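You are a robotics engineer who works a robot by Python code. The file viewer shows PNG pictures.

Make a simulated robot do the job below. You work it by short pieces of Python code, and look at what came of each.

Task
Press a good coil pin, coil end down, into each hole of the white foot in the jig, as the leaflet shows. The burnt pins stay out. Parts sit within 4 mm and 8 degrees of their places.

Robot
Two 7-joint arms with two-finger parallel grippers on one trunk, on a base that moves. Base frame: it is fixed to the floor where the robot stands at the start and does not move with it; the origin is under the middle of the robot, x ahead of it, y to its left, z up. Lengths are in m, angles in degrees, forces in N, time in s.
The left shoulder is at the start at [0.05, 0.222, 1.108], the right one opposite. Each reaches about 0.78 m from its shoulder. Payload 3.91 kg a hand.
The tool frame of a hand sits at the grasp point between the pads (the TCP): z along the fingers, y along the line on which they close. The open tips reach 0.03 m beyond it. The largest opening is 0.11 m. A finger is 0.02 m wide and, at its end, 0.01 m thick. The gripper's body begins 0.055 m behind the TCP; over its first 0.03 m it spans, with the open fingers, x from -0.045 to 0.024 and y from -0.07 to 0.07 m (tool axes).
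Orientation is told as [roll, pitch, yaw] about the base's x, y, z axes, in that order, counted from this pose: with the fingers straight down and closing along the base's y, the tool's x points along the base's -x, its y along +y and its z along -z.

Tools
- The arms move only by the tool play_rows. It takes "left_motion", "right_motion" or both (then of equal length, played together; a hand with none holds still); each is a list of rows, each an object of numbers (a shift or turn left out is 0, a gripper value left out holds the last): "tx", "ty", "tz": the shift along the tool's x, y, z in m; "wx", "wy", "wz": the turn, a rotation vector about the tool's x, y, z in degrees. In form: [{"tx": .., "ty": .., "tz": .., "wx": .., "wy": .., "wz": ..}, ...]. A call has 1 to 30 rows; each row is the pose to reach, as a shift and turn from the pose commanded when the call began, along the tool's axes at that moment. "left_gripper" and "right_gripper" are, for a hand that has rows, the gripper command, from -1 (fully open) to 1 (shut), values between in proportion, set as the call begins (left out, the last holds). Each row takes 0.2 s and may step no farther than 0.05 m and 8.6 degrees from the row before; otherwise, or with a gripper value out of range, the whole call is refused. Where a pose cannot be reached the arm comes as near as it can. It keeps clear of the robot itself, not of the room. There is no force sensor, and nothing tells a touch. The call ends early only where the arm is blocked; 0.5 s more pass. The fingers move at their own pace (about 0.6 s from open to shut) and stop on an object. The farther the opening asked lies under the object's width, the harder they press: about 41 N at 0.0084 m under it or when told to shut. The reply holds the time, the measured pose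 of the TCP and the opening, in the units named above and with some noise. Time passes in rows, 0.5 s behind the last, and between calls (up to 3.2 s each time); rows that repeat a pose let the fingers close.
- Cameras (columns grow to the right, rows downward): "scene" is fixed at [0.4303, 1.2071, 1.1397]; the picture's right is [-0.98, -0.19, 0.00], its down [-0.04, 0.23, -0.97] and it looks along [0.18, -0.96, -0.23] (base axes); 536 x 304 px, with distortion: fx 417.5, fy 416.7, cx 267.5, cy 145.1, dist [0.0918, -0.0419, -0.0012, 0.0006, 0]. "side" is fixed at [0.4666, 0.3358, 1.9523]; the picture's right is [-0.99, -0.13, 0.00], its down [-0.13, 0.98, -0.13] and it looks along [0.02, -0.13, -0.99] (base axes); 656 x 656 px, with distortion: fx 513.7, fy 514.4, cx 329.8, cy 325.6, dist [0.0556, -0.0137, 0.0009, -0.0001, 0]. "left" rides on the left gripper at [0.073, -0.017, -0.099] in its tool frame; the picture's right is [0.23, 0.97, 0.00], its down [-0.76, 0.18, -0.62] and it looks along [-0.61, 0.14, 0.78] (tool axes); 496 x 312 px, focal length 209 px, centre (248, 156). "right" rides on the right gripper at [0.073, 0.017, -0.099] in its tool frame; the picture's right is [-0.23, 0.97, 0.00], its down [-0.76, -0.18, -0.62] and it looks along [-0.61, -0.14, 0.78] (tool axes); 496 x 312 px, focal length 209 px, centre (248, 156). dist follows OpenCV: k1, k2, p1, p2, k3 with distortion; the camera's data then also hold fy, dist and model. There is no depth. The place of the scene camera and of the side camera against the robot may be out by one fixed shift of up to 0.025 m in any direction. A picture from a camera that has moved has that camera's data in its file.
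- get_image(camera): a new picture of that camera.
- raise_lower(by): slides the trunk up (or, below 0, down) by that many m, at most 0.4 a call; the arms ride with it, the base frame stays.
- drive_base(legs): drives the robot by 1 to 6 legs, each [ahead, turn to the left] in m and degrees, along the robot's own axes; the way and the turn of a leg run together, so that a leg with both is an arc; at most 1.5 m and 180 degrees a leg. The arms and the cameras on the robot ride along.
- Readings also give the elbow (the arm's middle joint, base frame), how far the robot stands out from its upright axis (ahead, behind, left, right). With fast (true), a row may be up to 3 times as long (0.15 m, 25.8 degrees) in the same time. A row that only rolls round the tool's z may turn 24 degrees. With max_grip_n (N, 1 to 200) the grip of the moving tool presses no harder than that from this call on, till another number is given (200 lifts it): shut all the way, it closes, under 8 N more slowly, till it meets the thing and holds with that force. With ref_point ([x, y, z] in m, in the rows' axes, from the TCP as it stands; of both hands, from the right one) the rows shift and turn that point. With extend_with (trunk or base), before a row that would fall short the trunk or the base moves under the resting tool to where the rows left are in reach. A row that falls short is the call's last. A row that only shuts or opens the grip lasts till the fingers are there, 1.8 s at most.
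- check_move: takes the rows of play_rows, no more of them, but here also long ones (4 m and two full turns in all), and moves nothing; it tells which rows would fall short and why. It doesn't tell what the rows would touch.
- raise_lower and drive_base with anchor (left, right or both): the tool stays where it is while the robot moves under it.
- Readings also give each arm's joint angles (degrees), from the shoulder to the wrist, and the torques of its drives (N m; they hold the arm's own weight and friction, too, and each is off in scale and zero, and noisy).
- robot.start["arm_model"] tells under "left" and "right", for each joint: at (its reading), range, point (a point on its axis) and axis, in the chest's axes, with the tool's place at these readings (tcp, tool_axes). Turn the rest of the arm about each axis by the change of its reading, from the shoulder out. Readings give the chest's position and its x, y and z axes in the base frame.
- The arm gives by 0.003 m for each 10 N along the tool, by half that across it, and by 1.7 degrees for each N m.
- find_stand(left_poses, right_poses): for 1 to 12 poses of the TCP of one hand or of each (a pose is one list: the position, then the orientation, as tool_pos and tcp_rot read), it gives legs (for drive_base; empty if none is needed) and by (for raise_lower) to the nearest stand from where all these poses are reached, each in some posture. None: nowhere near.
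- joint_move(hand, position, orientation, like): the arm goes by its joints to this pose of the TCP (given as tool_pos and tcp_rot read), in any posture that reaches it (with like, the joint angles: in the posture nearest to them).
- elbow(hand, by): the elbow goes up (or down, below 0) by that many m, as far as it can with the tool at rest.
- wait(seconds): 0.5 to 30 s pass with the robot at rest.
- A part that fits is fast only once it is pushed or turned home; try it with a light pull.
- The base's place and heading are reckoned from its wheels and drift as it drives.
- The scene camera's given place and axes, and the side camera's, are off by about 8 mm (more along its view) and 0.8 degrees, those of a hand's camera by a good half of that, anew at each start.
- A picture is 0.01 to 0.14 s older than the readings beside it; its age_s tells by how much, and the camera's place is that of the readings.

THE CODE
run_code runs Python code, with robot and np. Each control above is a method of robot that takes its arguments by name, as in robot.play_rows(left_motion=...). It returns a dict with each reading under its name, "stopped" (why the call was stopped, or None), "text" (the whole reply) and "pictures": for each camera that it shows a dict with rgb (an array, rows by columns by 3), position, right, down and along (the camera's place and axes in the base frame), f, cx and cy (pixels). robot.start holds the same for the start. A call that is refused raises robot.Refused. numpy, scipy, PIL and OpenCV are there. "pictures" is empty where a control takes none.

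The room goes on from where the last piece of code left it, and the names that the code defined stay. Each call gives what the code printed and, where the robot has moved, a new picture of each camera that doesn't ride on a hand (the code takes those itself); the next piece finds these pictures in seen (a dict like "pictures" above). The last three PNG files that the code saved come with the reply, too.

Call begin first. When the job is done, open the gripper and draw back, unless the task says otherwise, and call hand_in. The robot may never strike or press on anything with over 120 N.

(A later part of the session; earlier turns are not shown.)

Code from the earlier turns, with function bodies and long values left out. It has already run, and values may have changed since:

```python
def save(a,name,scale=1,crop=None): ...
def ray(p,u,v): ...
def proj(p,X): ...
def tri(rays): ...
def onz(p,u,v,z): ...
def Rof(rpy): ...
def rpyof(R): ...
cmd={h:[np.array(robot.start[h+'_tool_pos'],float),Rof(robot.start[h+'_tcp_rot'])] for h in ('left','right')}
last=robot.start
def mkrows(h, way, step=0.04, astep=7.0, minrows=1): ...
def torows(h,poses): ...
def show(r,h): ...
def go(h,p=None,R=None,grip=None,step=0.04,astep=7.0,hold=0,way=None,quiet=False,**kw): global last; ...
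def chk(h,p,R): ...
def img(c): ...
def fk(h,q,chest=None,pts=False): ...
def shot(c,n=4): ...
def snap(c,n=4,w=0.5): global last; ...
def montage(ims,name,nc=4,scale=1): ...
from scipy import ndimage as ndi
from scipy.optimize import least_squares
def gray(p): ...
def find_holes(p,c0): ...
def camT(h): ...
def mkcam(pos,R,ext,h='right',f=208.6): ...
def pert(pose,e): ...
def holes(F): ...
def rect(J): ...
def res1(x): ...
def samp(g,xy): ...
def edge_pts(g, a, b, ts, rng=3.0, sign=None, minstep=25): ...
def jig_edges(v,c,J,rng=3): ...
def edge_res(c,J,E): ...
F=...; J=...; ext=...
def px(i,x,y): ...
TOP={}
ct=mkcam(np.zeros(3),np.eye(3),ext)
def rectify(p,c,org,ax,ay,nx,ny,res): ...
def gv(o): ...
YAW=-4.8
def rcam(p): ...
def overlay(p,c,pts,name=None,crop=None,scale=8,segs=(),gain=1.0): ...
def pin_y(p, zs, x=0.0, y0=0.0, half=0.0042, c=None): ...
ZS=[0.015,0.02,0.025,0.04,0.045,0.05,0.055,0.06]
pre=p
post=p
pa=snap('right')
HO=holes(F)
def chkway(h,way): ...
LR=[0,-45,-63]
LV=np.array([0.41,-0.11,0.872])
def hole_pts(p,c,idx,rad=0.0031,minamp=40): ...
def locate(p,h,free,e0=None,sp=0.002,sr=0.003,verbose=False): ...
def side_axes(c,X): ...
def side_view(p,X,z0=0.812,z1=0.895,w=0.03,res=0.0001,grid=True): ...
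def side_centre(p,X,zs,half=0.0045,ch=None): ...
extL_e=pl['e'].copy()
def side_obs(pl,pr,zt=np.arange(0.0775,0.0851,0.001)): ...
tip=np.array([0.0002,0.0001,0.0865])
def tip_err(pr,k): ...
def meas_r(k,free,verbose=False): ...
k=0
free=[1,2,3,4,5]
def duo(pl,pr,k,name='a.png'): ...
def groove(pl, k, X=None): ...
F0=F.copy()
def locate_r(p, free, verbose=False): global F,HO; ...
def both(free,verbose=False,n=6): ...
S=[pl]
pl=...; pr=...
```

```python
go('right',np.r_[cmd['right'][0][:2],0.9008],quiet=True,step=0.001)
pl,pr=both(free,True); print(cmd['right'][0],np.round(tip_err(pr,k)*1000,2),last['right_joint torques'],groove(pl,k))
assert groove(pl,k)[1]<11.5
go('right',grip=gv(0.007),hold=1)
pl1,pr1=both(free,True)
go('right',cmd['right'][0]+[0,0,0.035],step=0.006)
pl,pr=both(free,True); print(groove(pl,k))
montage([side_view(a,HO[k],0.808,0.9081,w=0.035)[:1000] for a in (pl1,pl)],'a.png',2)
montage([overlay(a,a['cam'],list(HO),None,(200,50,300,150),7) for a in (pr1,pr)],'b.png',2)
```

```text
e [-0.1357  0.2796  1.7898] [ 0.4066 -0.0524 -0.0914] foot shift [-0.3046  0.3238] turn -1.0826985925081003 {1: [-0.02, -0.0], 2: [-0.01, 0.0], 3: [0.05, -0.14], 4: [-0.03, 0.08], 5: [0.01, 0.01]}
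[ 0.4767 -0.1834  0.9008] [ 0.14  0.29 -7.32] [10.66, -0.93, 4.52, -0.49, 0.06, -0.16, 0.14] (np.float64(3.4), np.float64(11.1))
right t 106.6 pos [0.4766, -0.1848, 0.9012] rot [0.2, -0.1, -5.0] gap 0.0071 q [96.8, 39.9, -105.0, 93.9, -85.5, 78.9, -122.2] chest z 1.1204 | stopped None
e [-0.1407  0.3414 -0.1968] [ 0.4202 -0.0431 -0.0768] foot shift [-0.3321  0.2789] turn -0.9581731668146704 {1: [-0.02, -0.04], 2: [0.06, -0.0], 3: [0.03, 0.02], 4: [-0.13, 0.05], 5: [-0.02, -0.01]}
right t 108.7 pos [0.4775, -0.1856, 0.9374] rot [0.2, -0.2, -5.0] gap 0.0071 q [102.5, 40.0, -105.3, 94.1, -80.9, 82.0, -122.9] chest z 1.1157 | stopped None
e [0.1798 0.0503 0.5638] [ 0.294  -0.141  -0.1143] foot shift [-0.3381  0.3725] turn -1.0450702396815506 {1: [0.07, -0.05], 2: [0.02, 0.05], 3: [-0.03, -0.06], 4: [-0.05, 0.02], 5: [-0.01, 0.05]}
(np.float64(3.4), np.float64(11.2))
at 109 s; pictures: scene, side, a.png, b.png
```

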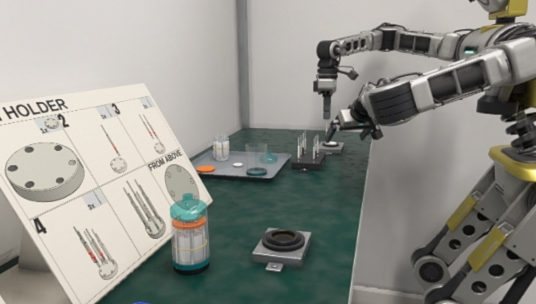

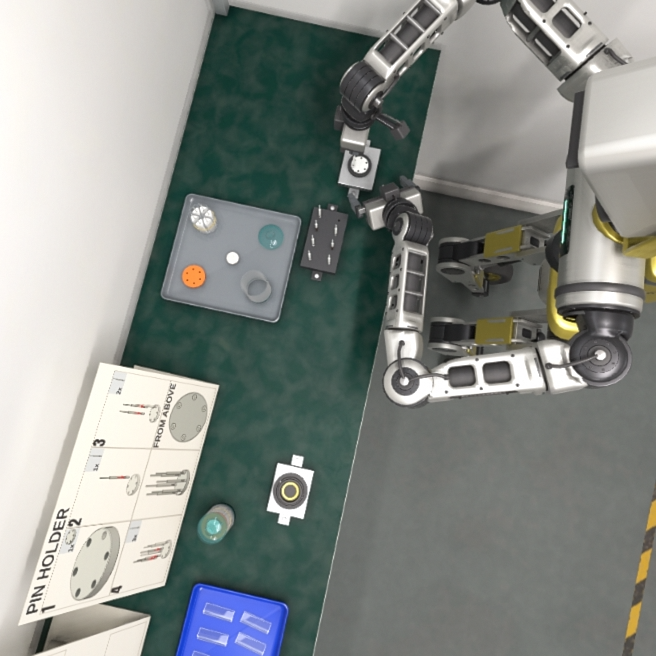

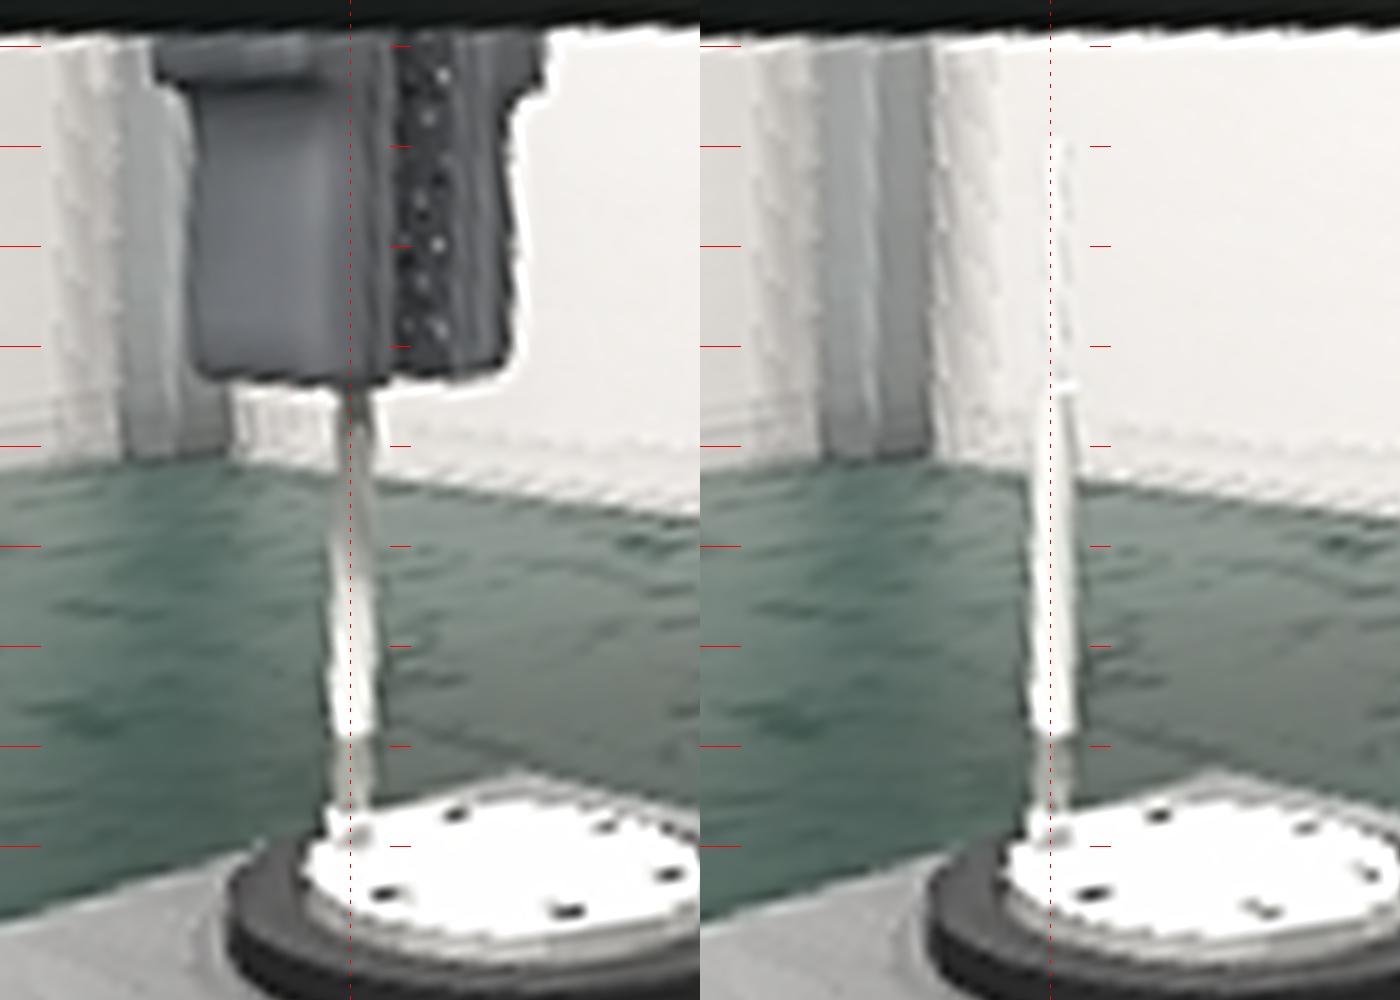

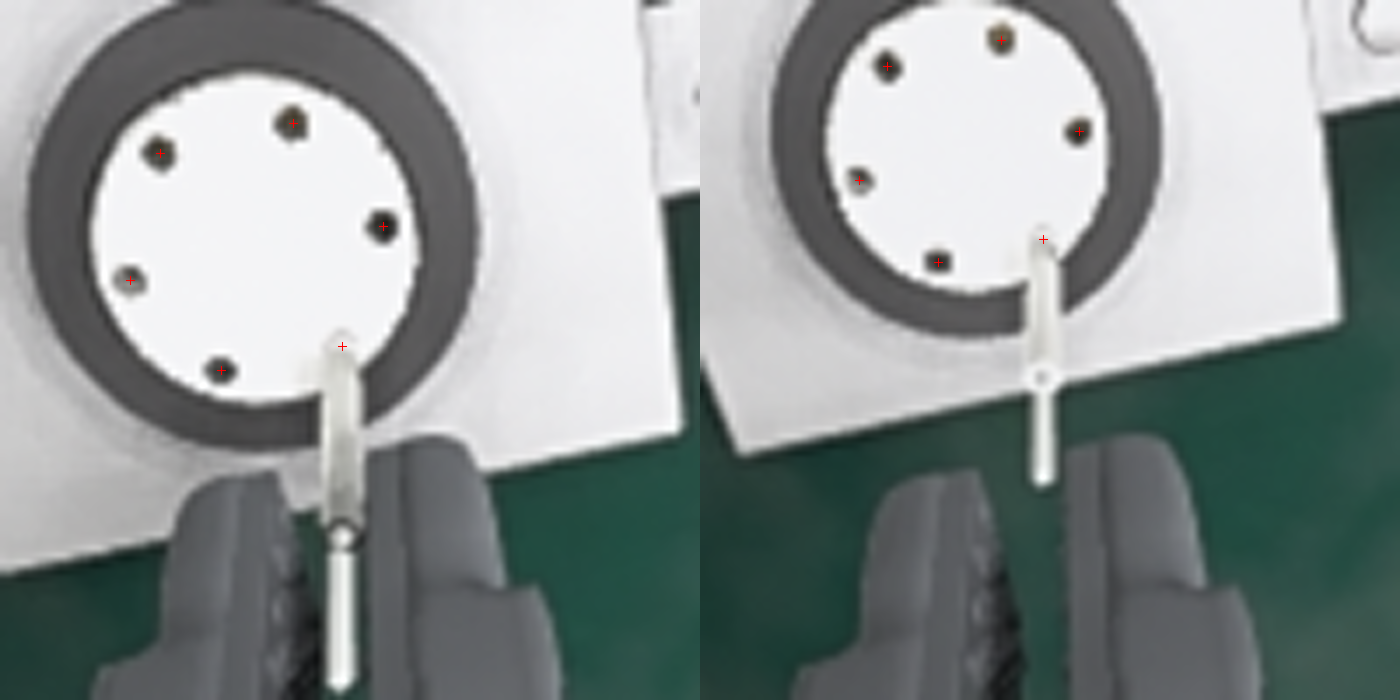

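```python
TEMPL=post; tip0=np.array([0.0003,-0.00005,0.0865])
LBACK=np.array([0.31,0.08,0.93])
def left_out(): go('left',way=[([0.375,-0.04,0.90],LR),(LBACK,LR)],step=0.03)
def left_in(): go('left',way=[([0.375,-0.04,0.90],LR),(LV,LR)],step=0.025)
# rack grid from the measured tops, tied to the first pick
ang=np.radians(-5.1); ey=np.array([-np.sin(ang),np.cos(ang)]); ex=np.array([np.cos(ang),np.sin(ang)])
N1=np.array([0.4928,-0.0524]); RK={f'{r}{i+1}':N1+ey*0.034*i+ex*0.0437*(r=='F') for r in 'NF' for i in range(4)}
for n in RK: print(n,RK[n],TOP[n][:2]-RK[n])
def reg(p,T=None):
    T=TEMPL if T is None else T
    yy,xx=np.mgrid[95:108:0.5,243.5:254.6:0.5]; a=samp(gray(T),np.stack([xx,yy],-1)); g=gray(p)
    def res(x): return (samp(g,np.stack([xx+x[0],yy+x[1]],-1))*x[2]+x[3]-a).ravel()
    best=min((least_squares(res,[u,v,1,0]) for u in(-1.5,0,1.5) for v in(-2,0,2)),key=lambda s:s.cost)
    return best.x[:2],np.sqrt(np.mean(best.fun**2))
def tool_from_shift(duv,z=0.0765,dz=0.0):
    uv=proj(ct,np.array([tip0[0],tip0[1],z]))+duv; X=onz(ct,uv[0],uv[1],z+dz); return np.array([X[0],X[1],tip0[2]+dz])
def approach(n):
    x,y=RK[n]
    go('right',way=[(np.r_[cmd['right'][0][:2],0.96],cmd['right'][1]),([x,y,0.96],[0,0,YAW])],grip=None,step=0.025,astep=6,quiet=True)
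    go('right',[x,y,0.93],grip=gv(0.016),step=0.012)
    p=snap('right'); o=pin_y(p,np.array([0.015,0.02,0.025,0.045,0.05,0.055])+0.0325); print(o[:,1],o[:,2]); return p,o
def lower():
    go('right',np.r_[cmd['right'][0][:2],0.8975],step=0.008,quiet=True)
    for it in range(4):
        p=snap('right'); o=pin_y(p,ZS); dy=np.nanmedian(o[:,1])/1000; duv,rm=reg(p,pre1); t=tool_from_shift(duv)
        print(cmd['right'][0],'y',np.round(o[:,1],2),'reg',duv,round(rm,1),t*1000)
        if abs(dy)<0.00045 and abs(t[0])<0.0012: break
        go('right',cmd['right'][0]+cmd['right'][1]@np.array([t[0]*(abs(t[0])>0.0006),dy*0.8,0]),quiet=True,hold=1)
    return p
pre1=pre
left_out()
p,o=approach('N2')
overlay(p,ct,[[0,0,z+0.0325] for z in (0.0095,0.034,0.077)],'a.png',(190,50,320,170),8);
```

```text
N1 [ 0.4928 -0.0524] [0.0004 0.    ]
N2 [ 0.4958 -0.0185] [ 0.0003 -0.0001]
N3 [0.4988 0.0153] [-0.0002 -0.0002]
N4 [0.5019 0.0492] [0.0004 0.0002]
F1 [ 0.5363 -0.0563] [0.0005 0.    ]
F2 [ 0.5393 -0.0224] [ 0.0003 -0.0001]
F3 [0.5424 0.0114] [0.0003 0.0001]
F4 [0.5454 0.0453] [0.     0.0003]
left t 111.2 pos [0.3198, 0.0671, 0.9251] rot [0.1, -45.1, -63.0] gap 0.1101 q [75.1, 60.3, -90.2, 144.0, -125.2, 47.0, -150.7] chest z 1.1157 | stopped None
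right t 114.3 pos [0.4951, -0.0192, 0.9314] rot [0.1, -0.1, -5.0] gap 0.016 q [99.0, 11.5, -102.5, 75.1, -78.7, 81.9, -113.2] chest z 1.1153 | stopped None
[-0.3854 -0.3975 -0.4475 -0.3665 -0.4016 -0.369 ] [2.2499 2.2642 2.3066 4.0903 4.158  4.1134]
at 115 s; pictures: scene, side, a.png
```

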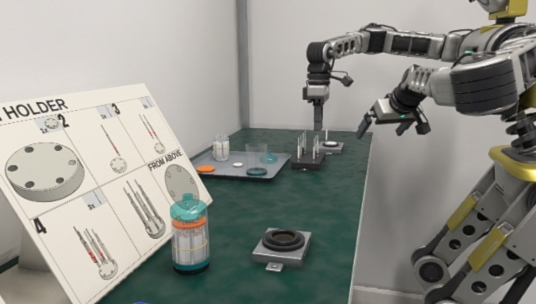

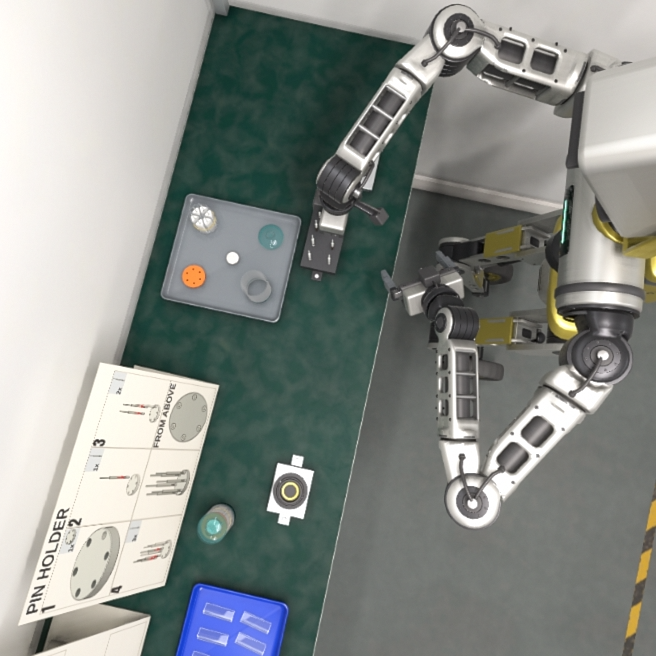

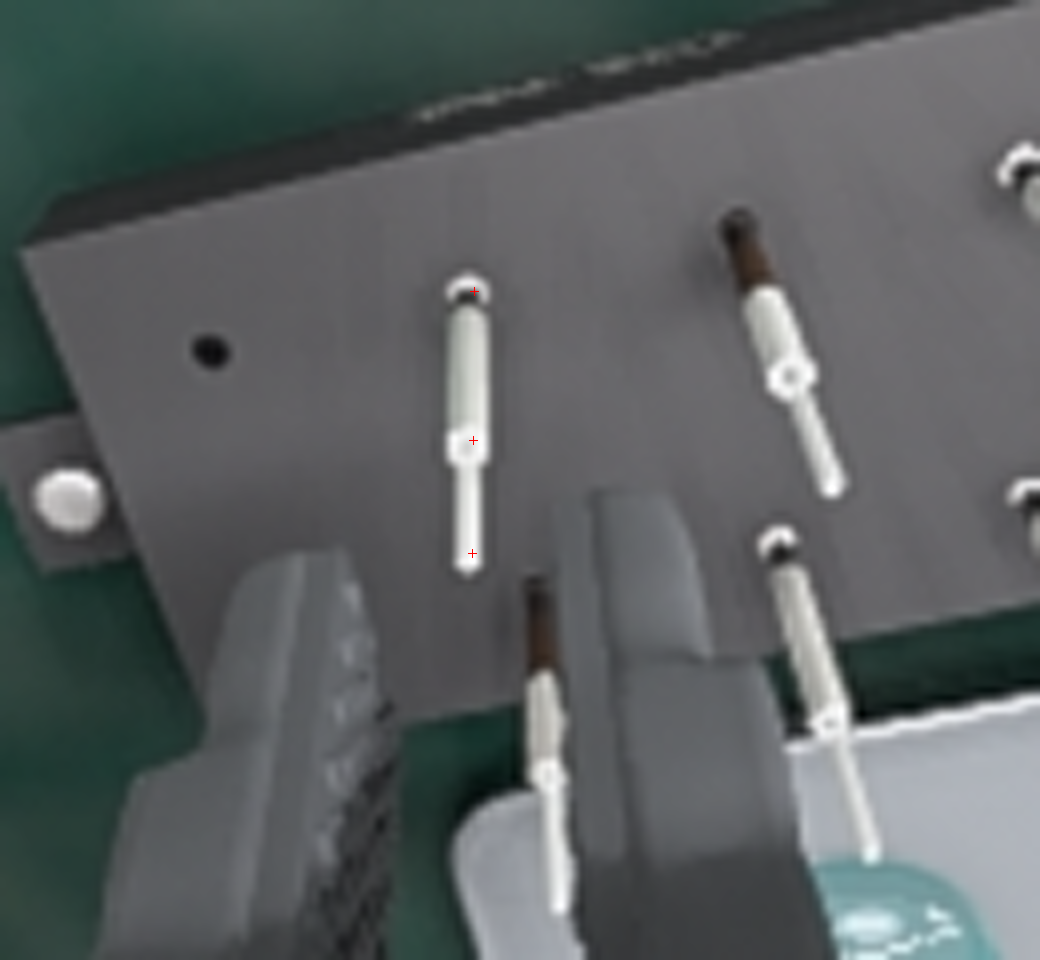

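```python
def grab():
    global tip
    go('right',grip=gv(0.007),hold=1,quiet=True)
    go('right',grip=1,hold=2)
    pc=snap('right'); duv,rm=reg(pc); print('closed reg',duv,rm,tool_from_shift(duv)*1000)
    p0=cmd['right'][0].copy()
    go('right',p0+[0,0,0.015],step=0.003,quiet=True)
    go('right',p0+[0,0,0.05],step=0.01)
    p=snap('right'); 
    return pc,p
pre=lower()
pc,pu=grab()
print(pin_y(pu,[0.055,0.06,0.063]))
duv,rm=reg(pu); print('lifted reg',duv,rm,tool_from_shift(duv)*1000); print('pin1 lifted',reg(pa))
montage([overlay(a,ct,[[0,0,z] for z in (0.077,)],None,(220,70,280,150),8) for a in (pre,pc,pu)],'a.png',3)
```

```text
[ 0.4958 -0.0185  0.8975] y [-1.52 -1.58 -1.62 -1.7  -1.71 -1.72 -1.68 -1.64] reg [-2.2417 -0.1307] 9.2 [ 0.8561 -1.9406 86.5   ]
[ 0.4949 -0.0198  0.8975] y [-0.12 -0.18 -0.21 -0.25 -0.32 -0.28 -0.32 -0.24] reg [-0.7851  0.2763] 10.5 [ 0.2047 -0.7794 86.5   ]
right t 119.5 pos [0.4954, -0.0204, 0.8979] rot [0.1, -0.1, -5.0] gap 0.0006 q [95.8, 11.4, -104.1, 75.1, -81.1, 78.9, -112.9] chest z 1.1153 | stopped None
closed reg [0.3613 0.7516] 11.200044592473954 [-0.4495  0.1045 86.5   ]
right t 122.6 pos [0.4956, -0.0201, 0.9473] rot [0.2, -0.1, -5.0] gap 0.0006 q [100.2, 12.0, -101.1, 75.3, -78.1, 83.8, -113.3] chest z 1.1153 | stopped None
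[[55.      0.399   3.9401]
 [60.      0.3947  3.9976]
 [63.      0.4623  3.9232]]
lifted reg [0.2646 0.8278] 22.95080727567561 [-0.4995  0.0059 86.5   ]
pin1 lifted (array([-0.0074, -0.07  ]), np.float64(13.735453848006204))
at 123 s; pictures: scene, side, a.png
```

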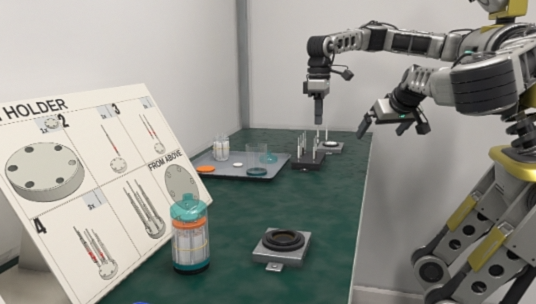

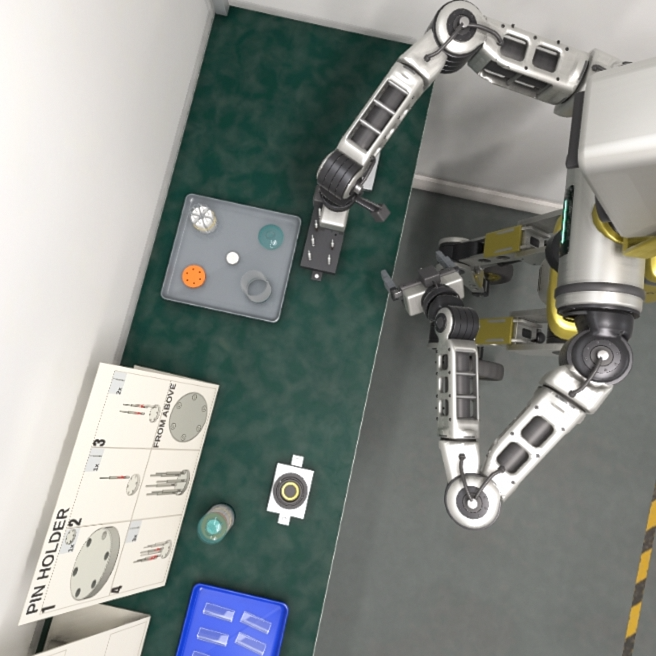

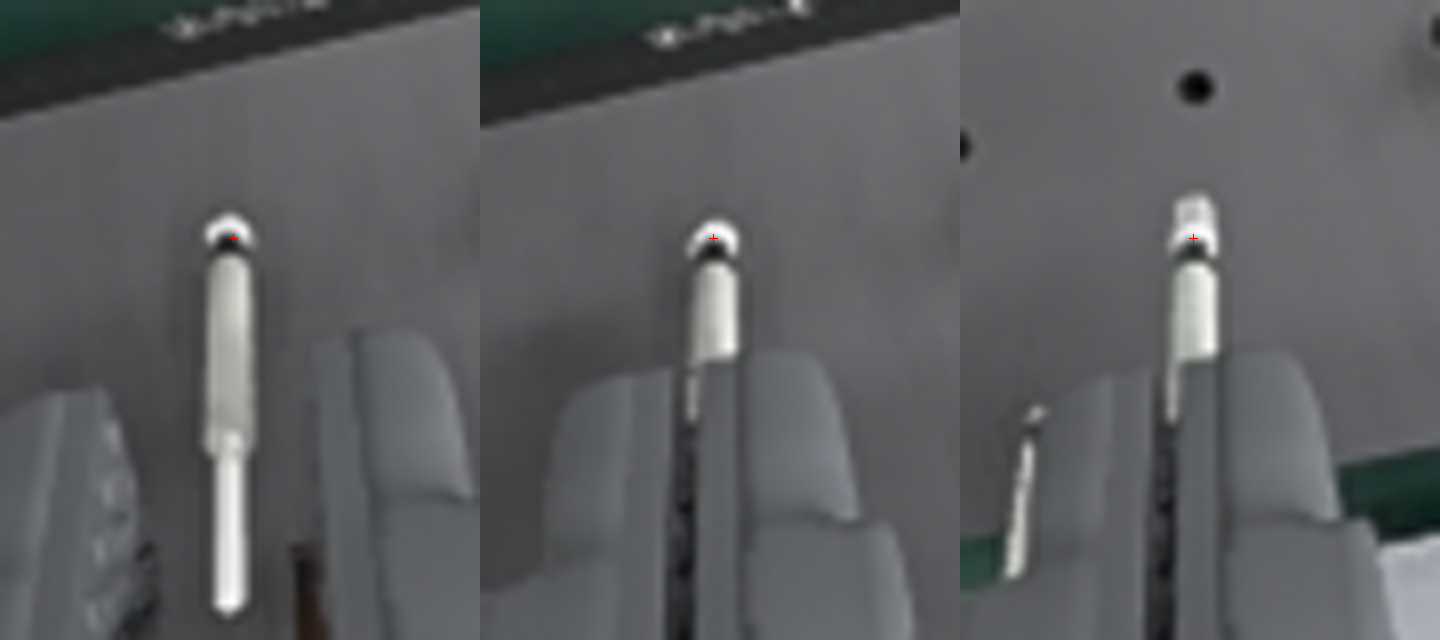

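```python
LBACK=np.array([0.328,0.055,0.925])
def left_in():
    go('left',[0.36,-0.01,0.91],LR,step=0.025)
    d=np.array(last['left_tool_pos'])-cmd['left'][0]
    if np.linalg.norm(d)>0.005: print('resync left',d); cmd['left'][0]=cmd['left'][0]+d
    go('left',way=[([0.375,-0.04,0.90],LR),(LV,LR)],step=0.025)
def relocate_left(pl):
    global extL_e
    best=None
    for dv in ([0,0,0],[2,2,0],[-2,-2,0],[0,0,2],[0,0,-2]):
        e0=extL_e+np.r_[np.array(dv)*1e-3,0,0,0]; c=locate(pl,'left',[],e0=e0,sp=0.004,sr=0.008)
        E=jig_edges(pl,c,J,1.5); r=np.abs(edge_res(c,J,E)); sc=(r<0.3).sum()
        if best is None or sc>best[0]: best=(sc,pl['e'].copy())
    extL_e=best[1]; locate(pl,'left',[],e0=extL_e,sp=0.004,sr=0.008); print('left inliers',best[0],extL_e[:3]*1000,np.degrees(extL_e[3:]))
def carry(k,yaw):
    go('right',way=[(np.r_[cmd['right'][0][:2],0.995],cmd['right'][1]),(np.r_[HO[k,:2],0.995],[0,0,yaw])],step=0.02,astep=5,quiet=True)
    go('right',np.r_[HO[k,:2],0.935],step=0.01)
def groove_up(pl,X,h0,h1):
    c=pl['cam']; u,d=side_axes(c,X); g=gray(pl); zs=np.arange(h0-0.002,h1+0.002,0.0001)
    f=np.mean([samp(g,proj(c,np.r_[X[:2],HO[0,2]]+s*u+zs[:,None]*np.array([0,0,1.]))) for s in(-0.001,-0.0003,0.0004)],0)
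    gr=ndi.gaussian_filter1d(f,4,order=1); return zs[20+np.argmax(gr[20:-20])]
def hover_cal(k,free,duv):
    global tip
    pl,pr=both(free); relocate_left(pl); tip=tool_from_shift(duv)
    e=tip_err(pr,k); h=groove_up(pl,HO[k]+e,e[2]+0.0184-0.003,e[2]+0.0184+0.003)
    dz=(e[2]+0.0184)-h; print('tip-hole',e*1000,'groove',h*1000,'dz',dz*1000,'foot',(F-F0)[:2]*1000,np.degrees(F[4]-F0[4]),pr['hres'])
    tip=tool_from_shift(duv,dz=dz); print('tip',tip*1000)
    X=pr['pose'][0]+pr['pose'][1]@tip; print('side offs',side_centre(pl,X,X[2]+np.array([0.002,0.004,0.006,0.008,0.021,0.024]))[:,1:].T)
    return pl,pr
duv2=(reg(pc)[0]+reg(pu)[0])/2
k=1; free=[1,2,3,4,5]
carry(k,-25)
left_in()
go('right',np.r_[HO[k,:2],0.924],step=0.004)
pl,pr=hover_cal(k,[2,3,4,5],duv2)
duo(pl,pr,k)
```

```text
right t 127.2 pos [0.4644, -0.1755, 0.9352] rot [0.1, 0.0, -24.9] gap 0.0006 q [101.7, 40.1, -104.5, 97.3, -82.0, 82.1, -99.6] chest z 1.1179 | stopped None
left t 128.7 pos [0.3679, -0.0244, 0.905] rot [0.1, -44.8, -63.1] gap 0.1101 q [72.9, 36.7, -89.9, 127.0, -131.7, 51.2, -144.0] chest z 1.1179 | stopped None
resync left [ 0.0079 -0.0144 -0.005 ]
left t 130.1 pos [0.4108, -0.1099, 0.8714] rot [0.0, -45.0, -63.1] gap 0.1101 q [70.8, 18.3, -91.3, 106.0, -133.3, 48.5, -145.3] chest z 1.1179 | stopped None
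right t 131.0 pos [0.4638, -0.1731, 0.924] rot [0.1, -0.1, -24.9] gap 0.0006 q [102.4, 39.7, -106.9, 97.5, -81.7, 80.1, -99.4] chest z 1.1164 | stopped None
left inliers 44 [-0.3213 -1.3328  0.0396] [-0.0176 -0.1532  0.5156]
tip-hole [ 0.2365  0.1835 14.2425] groove 33.84254963768742 dz -1.199999999999965 foot [-0.3911  0.1656] -0.7903033388015591 {2: [0.05, -0.15], 3: [-0.05, -0.02], 4: [-0.04, 0.07], 5: [0.04, 0.07]}
tip [ 0.0403  0.174  85.3   ]
side offs [[    nan -1.4401     nan     nan  0.1174  1.305 ]
 [    nan  1.2329     nan     nan  3.3559  1.2596]]
at 131 s; pictures: scene, side, a.png
```

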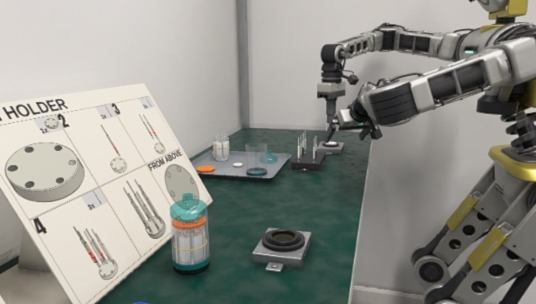

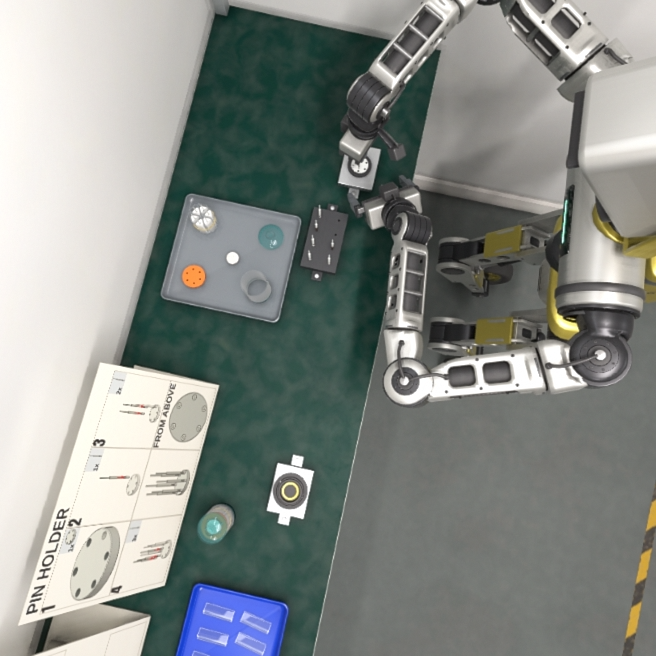

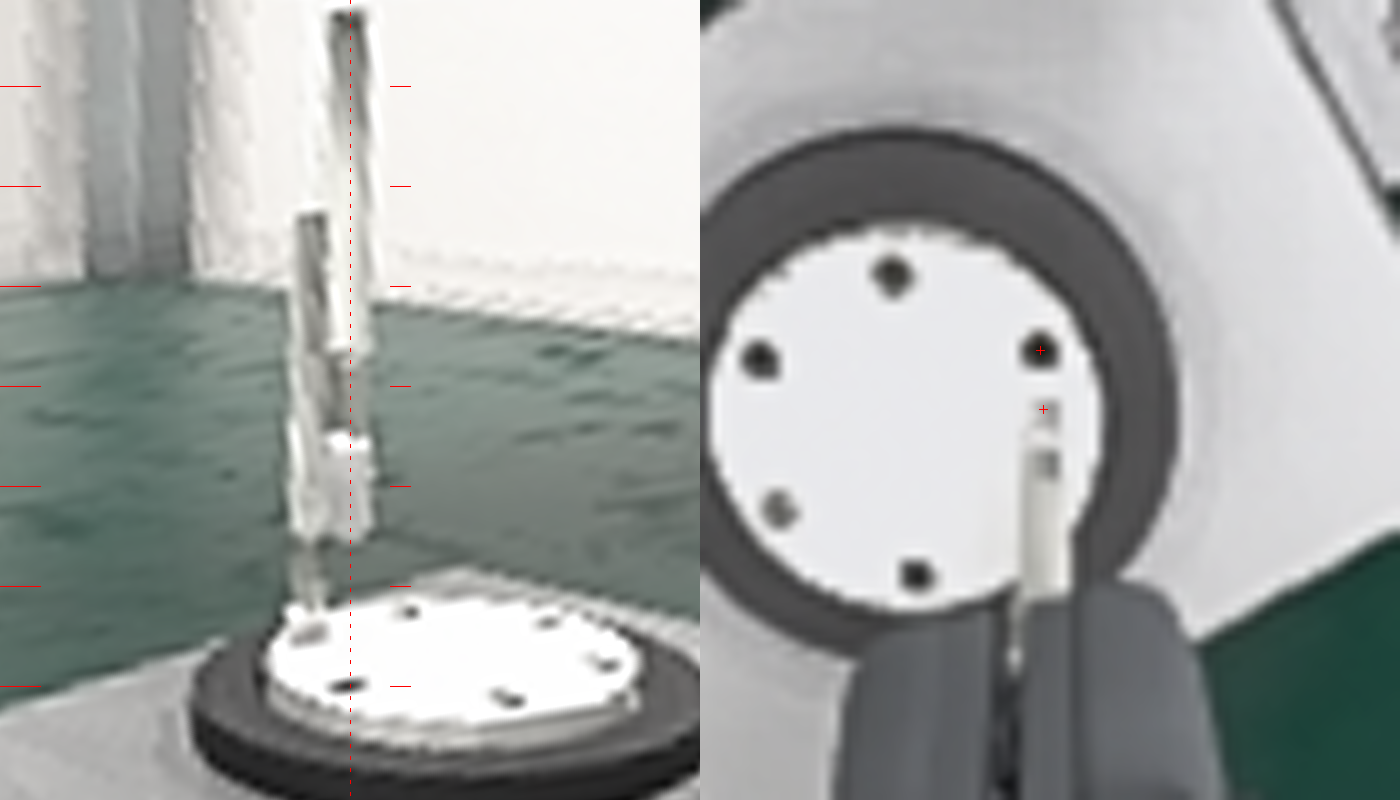

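```python
def meas_r(k,free,tag=''):
    pr=snap('right',4); locate_r(pr,free); e=tip_err(pr,k)
    print(tag,'cmd',cmd['right'][0],'tip-hole',np.round(e*1000,2),'lag',round(pr['e'][2]*1000,2),'foot',np.round((F-F0)[:2]*1000,2),round(np.degrees(F[4]-F0[4]),1),'tq',last['right_joint torques'][0]); return pr,e
def align(k,free,h=0.0022):
    pr,e=meas_r(k,free,'hover')
    go('right',cmd['right'][0]-e+[0,0,h],step=0.003,quiet=True)
    for it in range(7):
        pr,e=meas_r(k,free,'align')
        if np.linalg.norm(e[:2])<0.00035: return True
        go('right',cmd['right'][0]-np.r_[e[:2]*0.7,0],hold=1,quiet=True)
    return False
def press(k,free):
    for i in range(20):
        go('right',cmd['right'][0]-[0,0,0.0012],quiet=True)
        if last['stopped']: return False
        pr,e=meas_r(k,free,'press'); lag=pr['e'][2]
        if e[2]>0.0003 and np.linalg.norm(e[:2])>0.0005:
            go('right',cmd['right'][0]-np.r_[e[:2]*0.7,0],hold=1,quiet=True); pr,e=meas_r(k,free,'trim ')
        if lag>0.006: return e[2]<-0.0065
        if lag>0.004 and e[2]>-0.0015: return False
    return False
fr=[2,3,4,5]
ok=align(k,fr)
if ok: ok=press(k,fr)
print(ok)
pl,pr=both(fr); print(groove(pl,k)); duo(pl,pr,k)
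```

```text
hover cmd [ 0.4635 -0.1734  0.924 ] tip-hole [-0.14  0.5  15.48] lag 0.19 foot [-0.35  0.19] -0.8 tq 11.79
align cmd [ 0.4637 -0.1739  0.9107] tip-hole [-0.32  0.26  1.72] lag -0.29 foot [ 0.08 -0.41] -1.1 tq 11.53
align cmd [ 0.4639 -0.1741  0.9107] tip-hole [-0.24  0.2   1.67] lag -0.34 foot [ 0.01 -0.61] -1.0 tq 11.56
press cmd [ 0.4639 -0.1741  0.9095] tip-hole [-0.28  0.16  1.13] lag 0.32 foot [-0.47 -0.54] -0.4 tq 10.89
press cmd [ 0.4639 -0.1741  0.9083] tip-hole [-0.2   0.27 -0.27] lag 0.12 foot [-0.19 -0.55] -0.3 tq 10.88
press cmd [ 0.4639 -0.1741  0.9071] tip-hole [-0.18  0.35 -0.86] lag 0.73 foot [ 0.11 -0.56] -0.7 tq 10.44
press cmd [ 0.4639 -0.1741  0.9059] tip-hole [-0.14  0.38 -1.38] lag 1.41 foot [ 0.43 -0.47] -0.9 tq 10.22
press cmd [ 0.4639 -0.1741  0.9047] tip-hole [-0.13  0.3  -2.01] lag 1.98 foot [ 0.43 -0.26] -1.1 tq 9.7
press cmd [ 0.4639 -0.1741  0.9035] tip-hole [-0.14  0.26 -2.45] lag 2.74 foot [ 0.41 -0.18] -1.2 tq 9.38
press cmd [ 0.4639 -0.1741  0.9023] tip-hole [-0.15  0.25 -4.15] lag 2.23 foot [ 0.41 -0.15] -0.9 tq 9.59
press cmd [ 0.4639 -0.1741  0.9011] tip-hole [-0.12  0.29 -5.99] lag 1.59 foot [ 0.33 -0.2 ] -1.0 tq 9.66
press cmd [ 0.4639 -0.1741  0.8999] tip-hole [-0.16  0.22 -6.24] lag 2.55 foot [ 0.36 -0.12] -1.1 tq 9.18
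press cmd [ 0.4639 -0.1741  0.8987] tip-hole [-0.05  0.24 -6.39] lag 3.59 foot [ 0.25 -0.14] -1.1 tq 8.72
press cmd [ 0.4639 -0.1741  0.8975] tip-hole [ 0.01  0.42 -6.63] lag 4.56 foot [ 0.28 -0.17] -1.2 tq 8.1
press cmd [ 0.4639 -0.1741  0.8963] tip-hole [-0.07  0.36 -6.61] lag 5.78 foot [ 0.32 -0.16] -1.3 tq 7.29
press cmd [ 0.4639 -0.1741  0.8951] tip-hole [-0.08  0.39 -6.62] lag 6.97 foot [ 0.33 -0.2 ] -1.2 tq 6.55
True
(np.float64(2.9), np.float64(10.4))
at 147 s; pictures: scene, side, a.png
```

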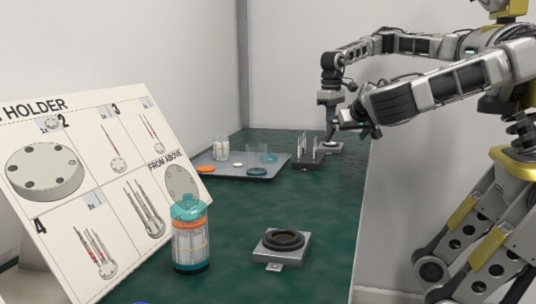

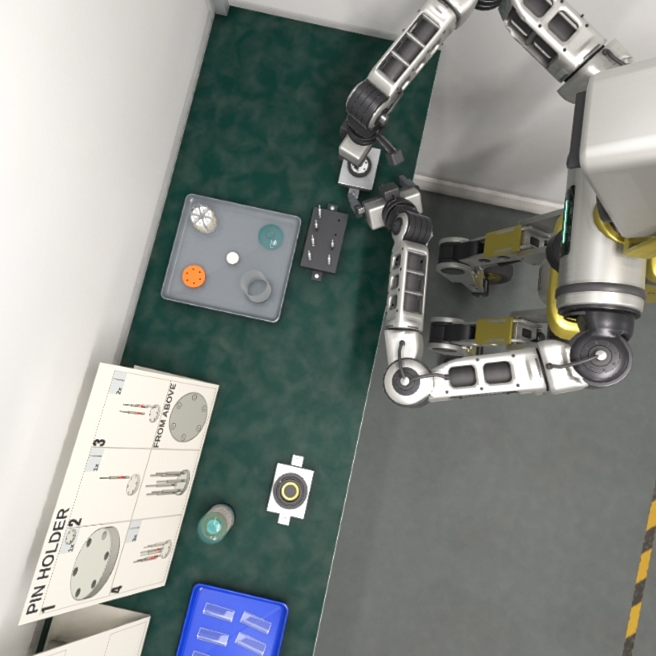

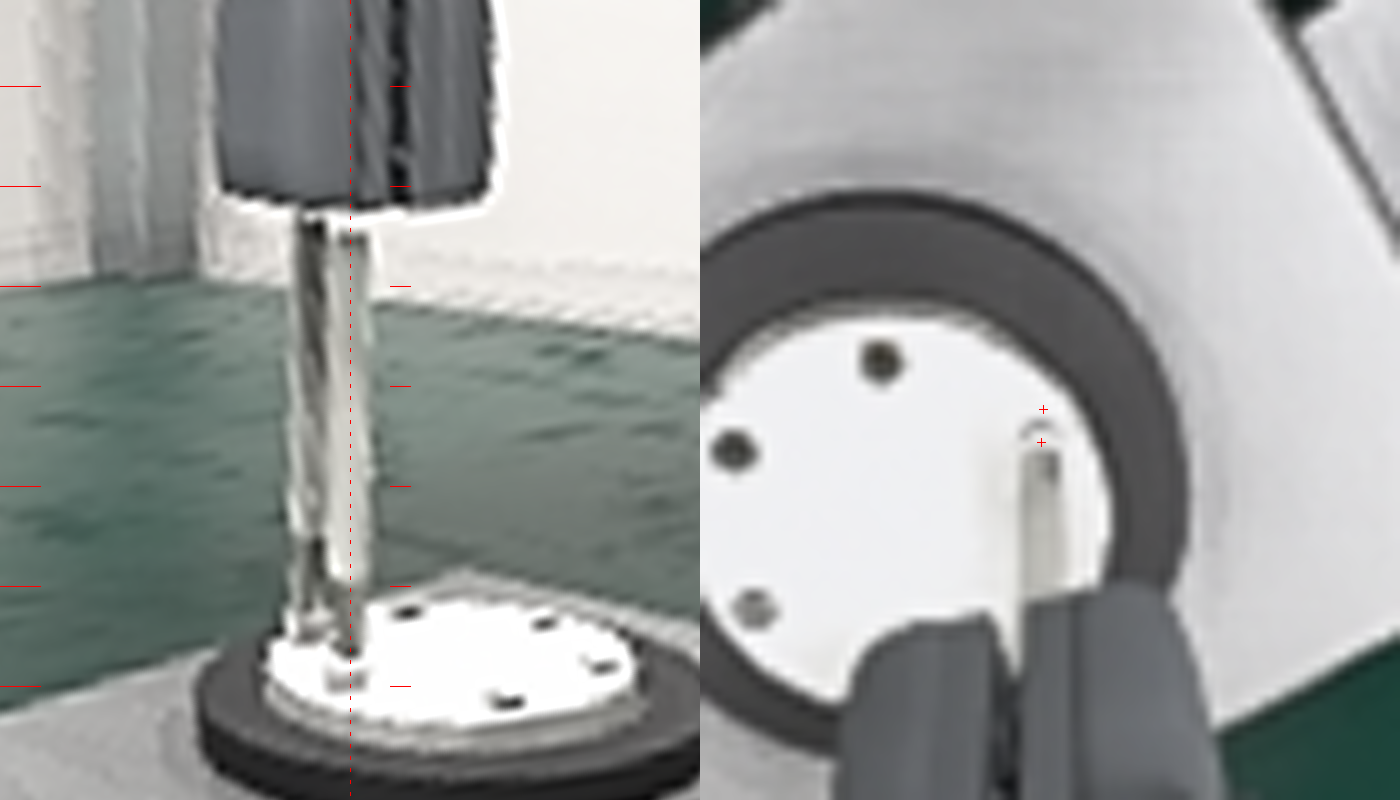

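```python
def pull_release(k,free,opening=0.007):
    pr,e=meas_r(k,free,'home '); zh=pr['pose'][0][2]+0.0002; xy=cmd['right'][0][:2].copy()
    go('right',np.r_[xy,zh-0.001],step=0.002,quiet=True); pa_=snap('left'); locate(pa_,'left',[],e0=extL_e,sp=0.004,sr=0.008)
    go('right',np.r_[xy,zh+0.0022],step=0.0011,quiet=True); pb_=snap('left'); locate(pb_,'left',[],e0=extL_e,sp=0.004,sr=0.008)
    go('right',np.r_[xy,zh-0.003],step=0.001,quiet=True)
    go('right',np.r_[xy,zh-0.0005],step=0.001,quiet=True)
    pr,e=meas_r(k,free,'down ')
    go('right',grip=gv(opening),hold=1)
    go('right',cmd['right'][0]+[0,0,0.035],step=0.005)
    pl,pr=both(free)
    print('groove',groove(pa_,k),groove(pb_,k),groove(pl,k))
    montage([side_view(a,HO[k],0.808,0.8781,w=0.03)[:700] for a in (pa_,pb_,pl)],'a.png',3)
    overlay(pr,pr['cam'],list(HO),'b.png',(200,40,300,140),7)
    return pl,pr
pl,pr=pull_release(k,fr)
```

```text
home  cmd [ 0.4639 -0.1741  0.8951] tip-hole [-0.08  0.39 -6.66] lag 6.93 foot [ 0.33 -0.22] -1.3 tq 6.62
down  cmd [ 0.4639 -0.1741  0.9017] tip-hole [-0.05  0.28 -6.33] lag 0.63 foot [-0.24 -0.5 ] -0.6 tq 10.77
right t 154.5 pos [0.4639, -0.1743, 0.9025] rot [-0.2, -0.1, -24.9] gap 0.0072 q [99.7, 39.6, -107.6, 97.3, -84.0, 77.9, -99.2] chest z 1.1156 | stopped None
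right t 156.2 pos [0.464, -0.1747, 0.9376] rot [-0.1, -0.2, -24.8] gap 0.0072 q [102.9, 40.0, -105.3, 97.4, -81.2, 82.0, -99.7] chest z 1.1156 | stopped None
groove (np.float64(3.0), np.float64(11.3)) (np.float64(4.9), np.float64(13.1)) (np.float64(3.6), np.float64(11.1))
at 157 s; pictures: scene, side, a.png, b.png
```

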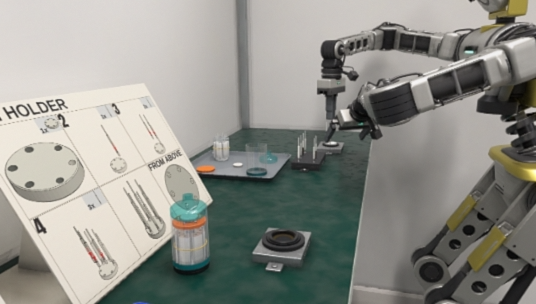

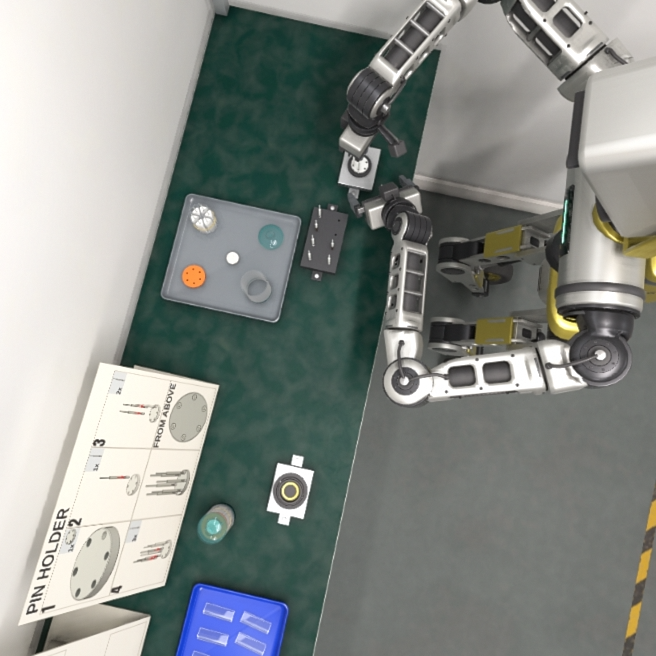

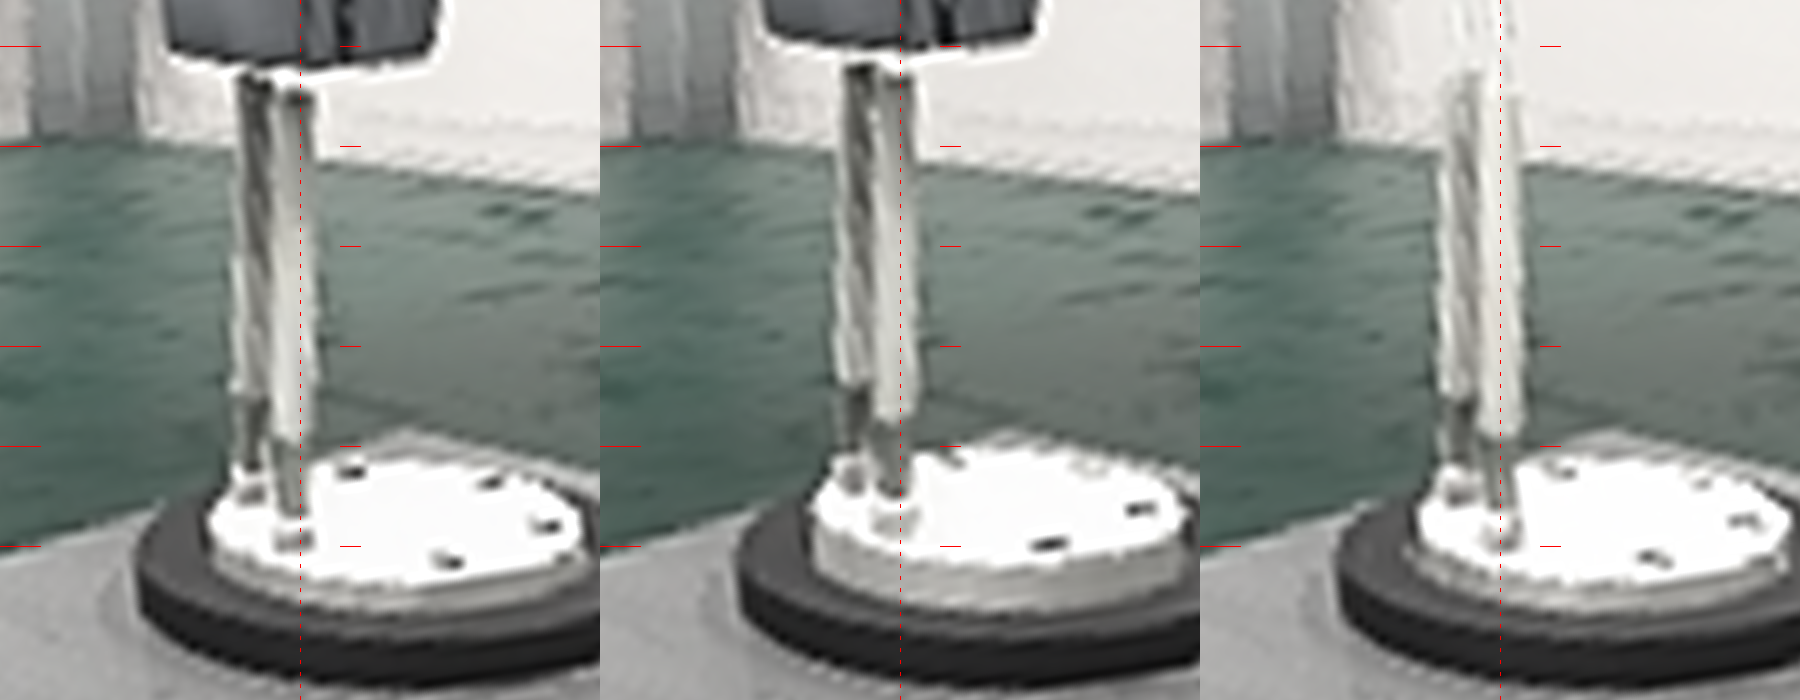

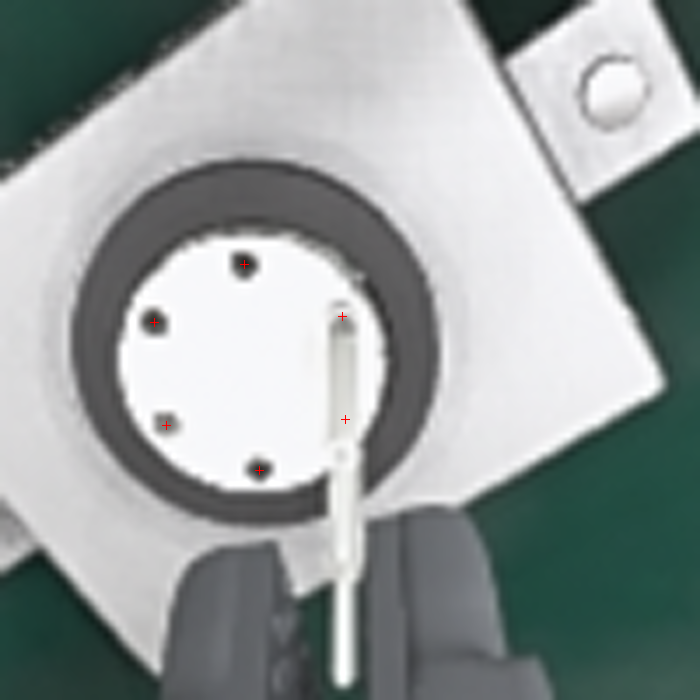

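```python
LV=np.array([0.403,-0.097,0.868])
def locate_r(p,free,verbose=False):
    global HO,F
    e=np.zeros(6); f=np.array([F[0]-F0[0],F[1]-F0[1],F[4]-F0[4]])
    def Fof(f): G=F0.copy(); G[0]+=f[0];G[1]+=f[1];G[4]+=f[2]; return G
    fp=f.copy()
    for it in range(4):
        c=mkcam(*pert(p['cmd'],e),ext); E=jig_edges(p,c,J,(3.5,2,1.5,1.5)[it]); HO=holes(Fof(f)); hp=hole_pts(p,c,free) if it else {}
        if it>=2:
            Cc=proj(c,rect(J))
            for j in range(4):
                a,b=Cc[j],Cc[(j+1)%4]; d=(b-a)/np.linalg.norm(b-a); E[j]=E[j][np.abs((E[j]-a)@np.array([-d[1],d[0]]))<0.6]
        def res(x):
            c=mkcam(*pert(p['cmd'],x[:6]),ext); H=holes(Fof(x[6:]))
            a=np.array([proj(c,H[i])-uv for i,uv in hp.items()]).ravel()
            return np.r_[a/0.1,edge_res(c,J,E)/0.2,x[:2]/0.0015,x[2]/0.004,x[3:6]/0.003,(x[6:8]-fp[:2])/0.0005,(x[8]-fp[2])/0.02]
        s=least_squares(res,np.r_[e,f],x_scale=1e-3,loss='soft_l1' if it==0 else 'cauchy'); e,f=s.x[:6],s.x[6:]
    F=Fof(f); HO=holes(F); p['F']=F.copy(); p['nE']=[len(a) for a in E]
    c=mkcam(*pert(p['cmd'],e),ext); p['cam']=c; p['e']=e; p['pose']=pert(p['cmd'],e); p['hres']={i:np.round(proj(c,HO[i])-uv,2).tolist() for i,uv in hp.items()}
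    if verbose: print('e',e[:3]*1000,np.degrees(e[3:]),'foot shift',f[:2]*1000,'turn',np.degrees(f[2]),p['hres'],p['nE'])
    return c
locate_r(pr,fr,True)
left_out()
x,y=RK['N4']
chkway('right',[([x,y,0.96],[0,0,YAW]),([x,y,0.8975],[0,0,YAW]),([*RK['F4'],0.8975],[0,0,YAW]),([*RK['F4'],0.995],[0,0,YAW])])
p,o=approach('N4')
overlay(p,ct,[[0,0,z+0.0325] for z in (0.0095,0.034,0.077)],'a.png',(190,50,320,170),8);
```

```text
e [-0.0992 -0.4909 -0.5258] [ 0.1463 -0.1053  0.1589] foot shift [-0.13   -0.7924] turn -1.0531888462605188 {2: [-0.02, -0.12], 3: [0.04, -0.03], 4: [-0.01, 0.15], 5: [-0.01, 0.06]} [12, 7, 12, 12]
left t 158.6 pos [0.3284, 0.0541, 0.9271] rot [0.0, -45.1, -62.9] gap 0.1101 q [76.4, 56.8, -90.4, 142.0, -125.3, 47.9, -149.0] chest z 1.1154 | stopped None
every row is in reach
right t 162.3 pos [0.5023, 0.0479, 0.9311] rot [-0.3, 0.0, -4.8] gap 0.016 q [97.0, -2.0, -101.4, 60.1, -78.2, 83.7, -114.4] chest z 1.1179 | stopped None
[-0.4805 -0.4844 -0.4765 -0.4129 -0.3409 -0.2706] [2.3765 2.3736 2.3436 4.1927 4.0837 3.9809]
at 163 s; pictures: scene, side, a.png
```

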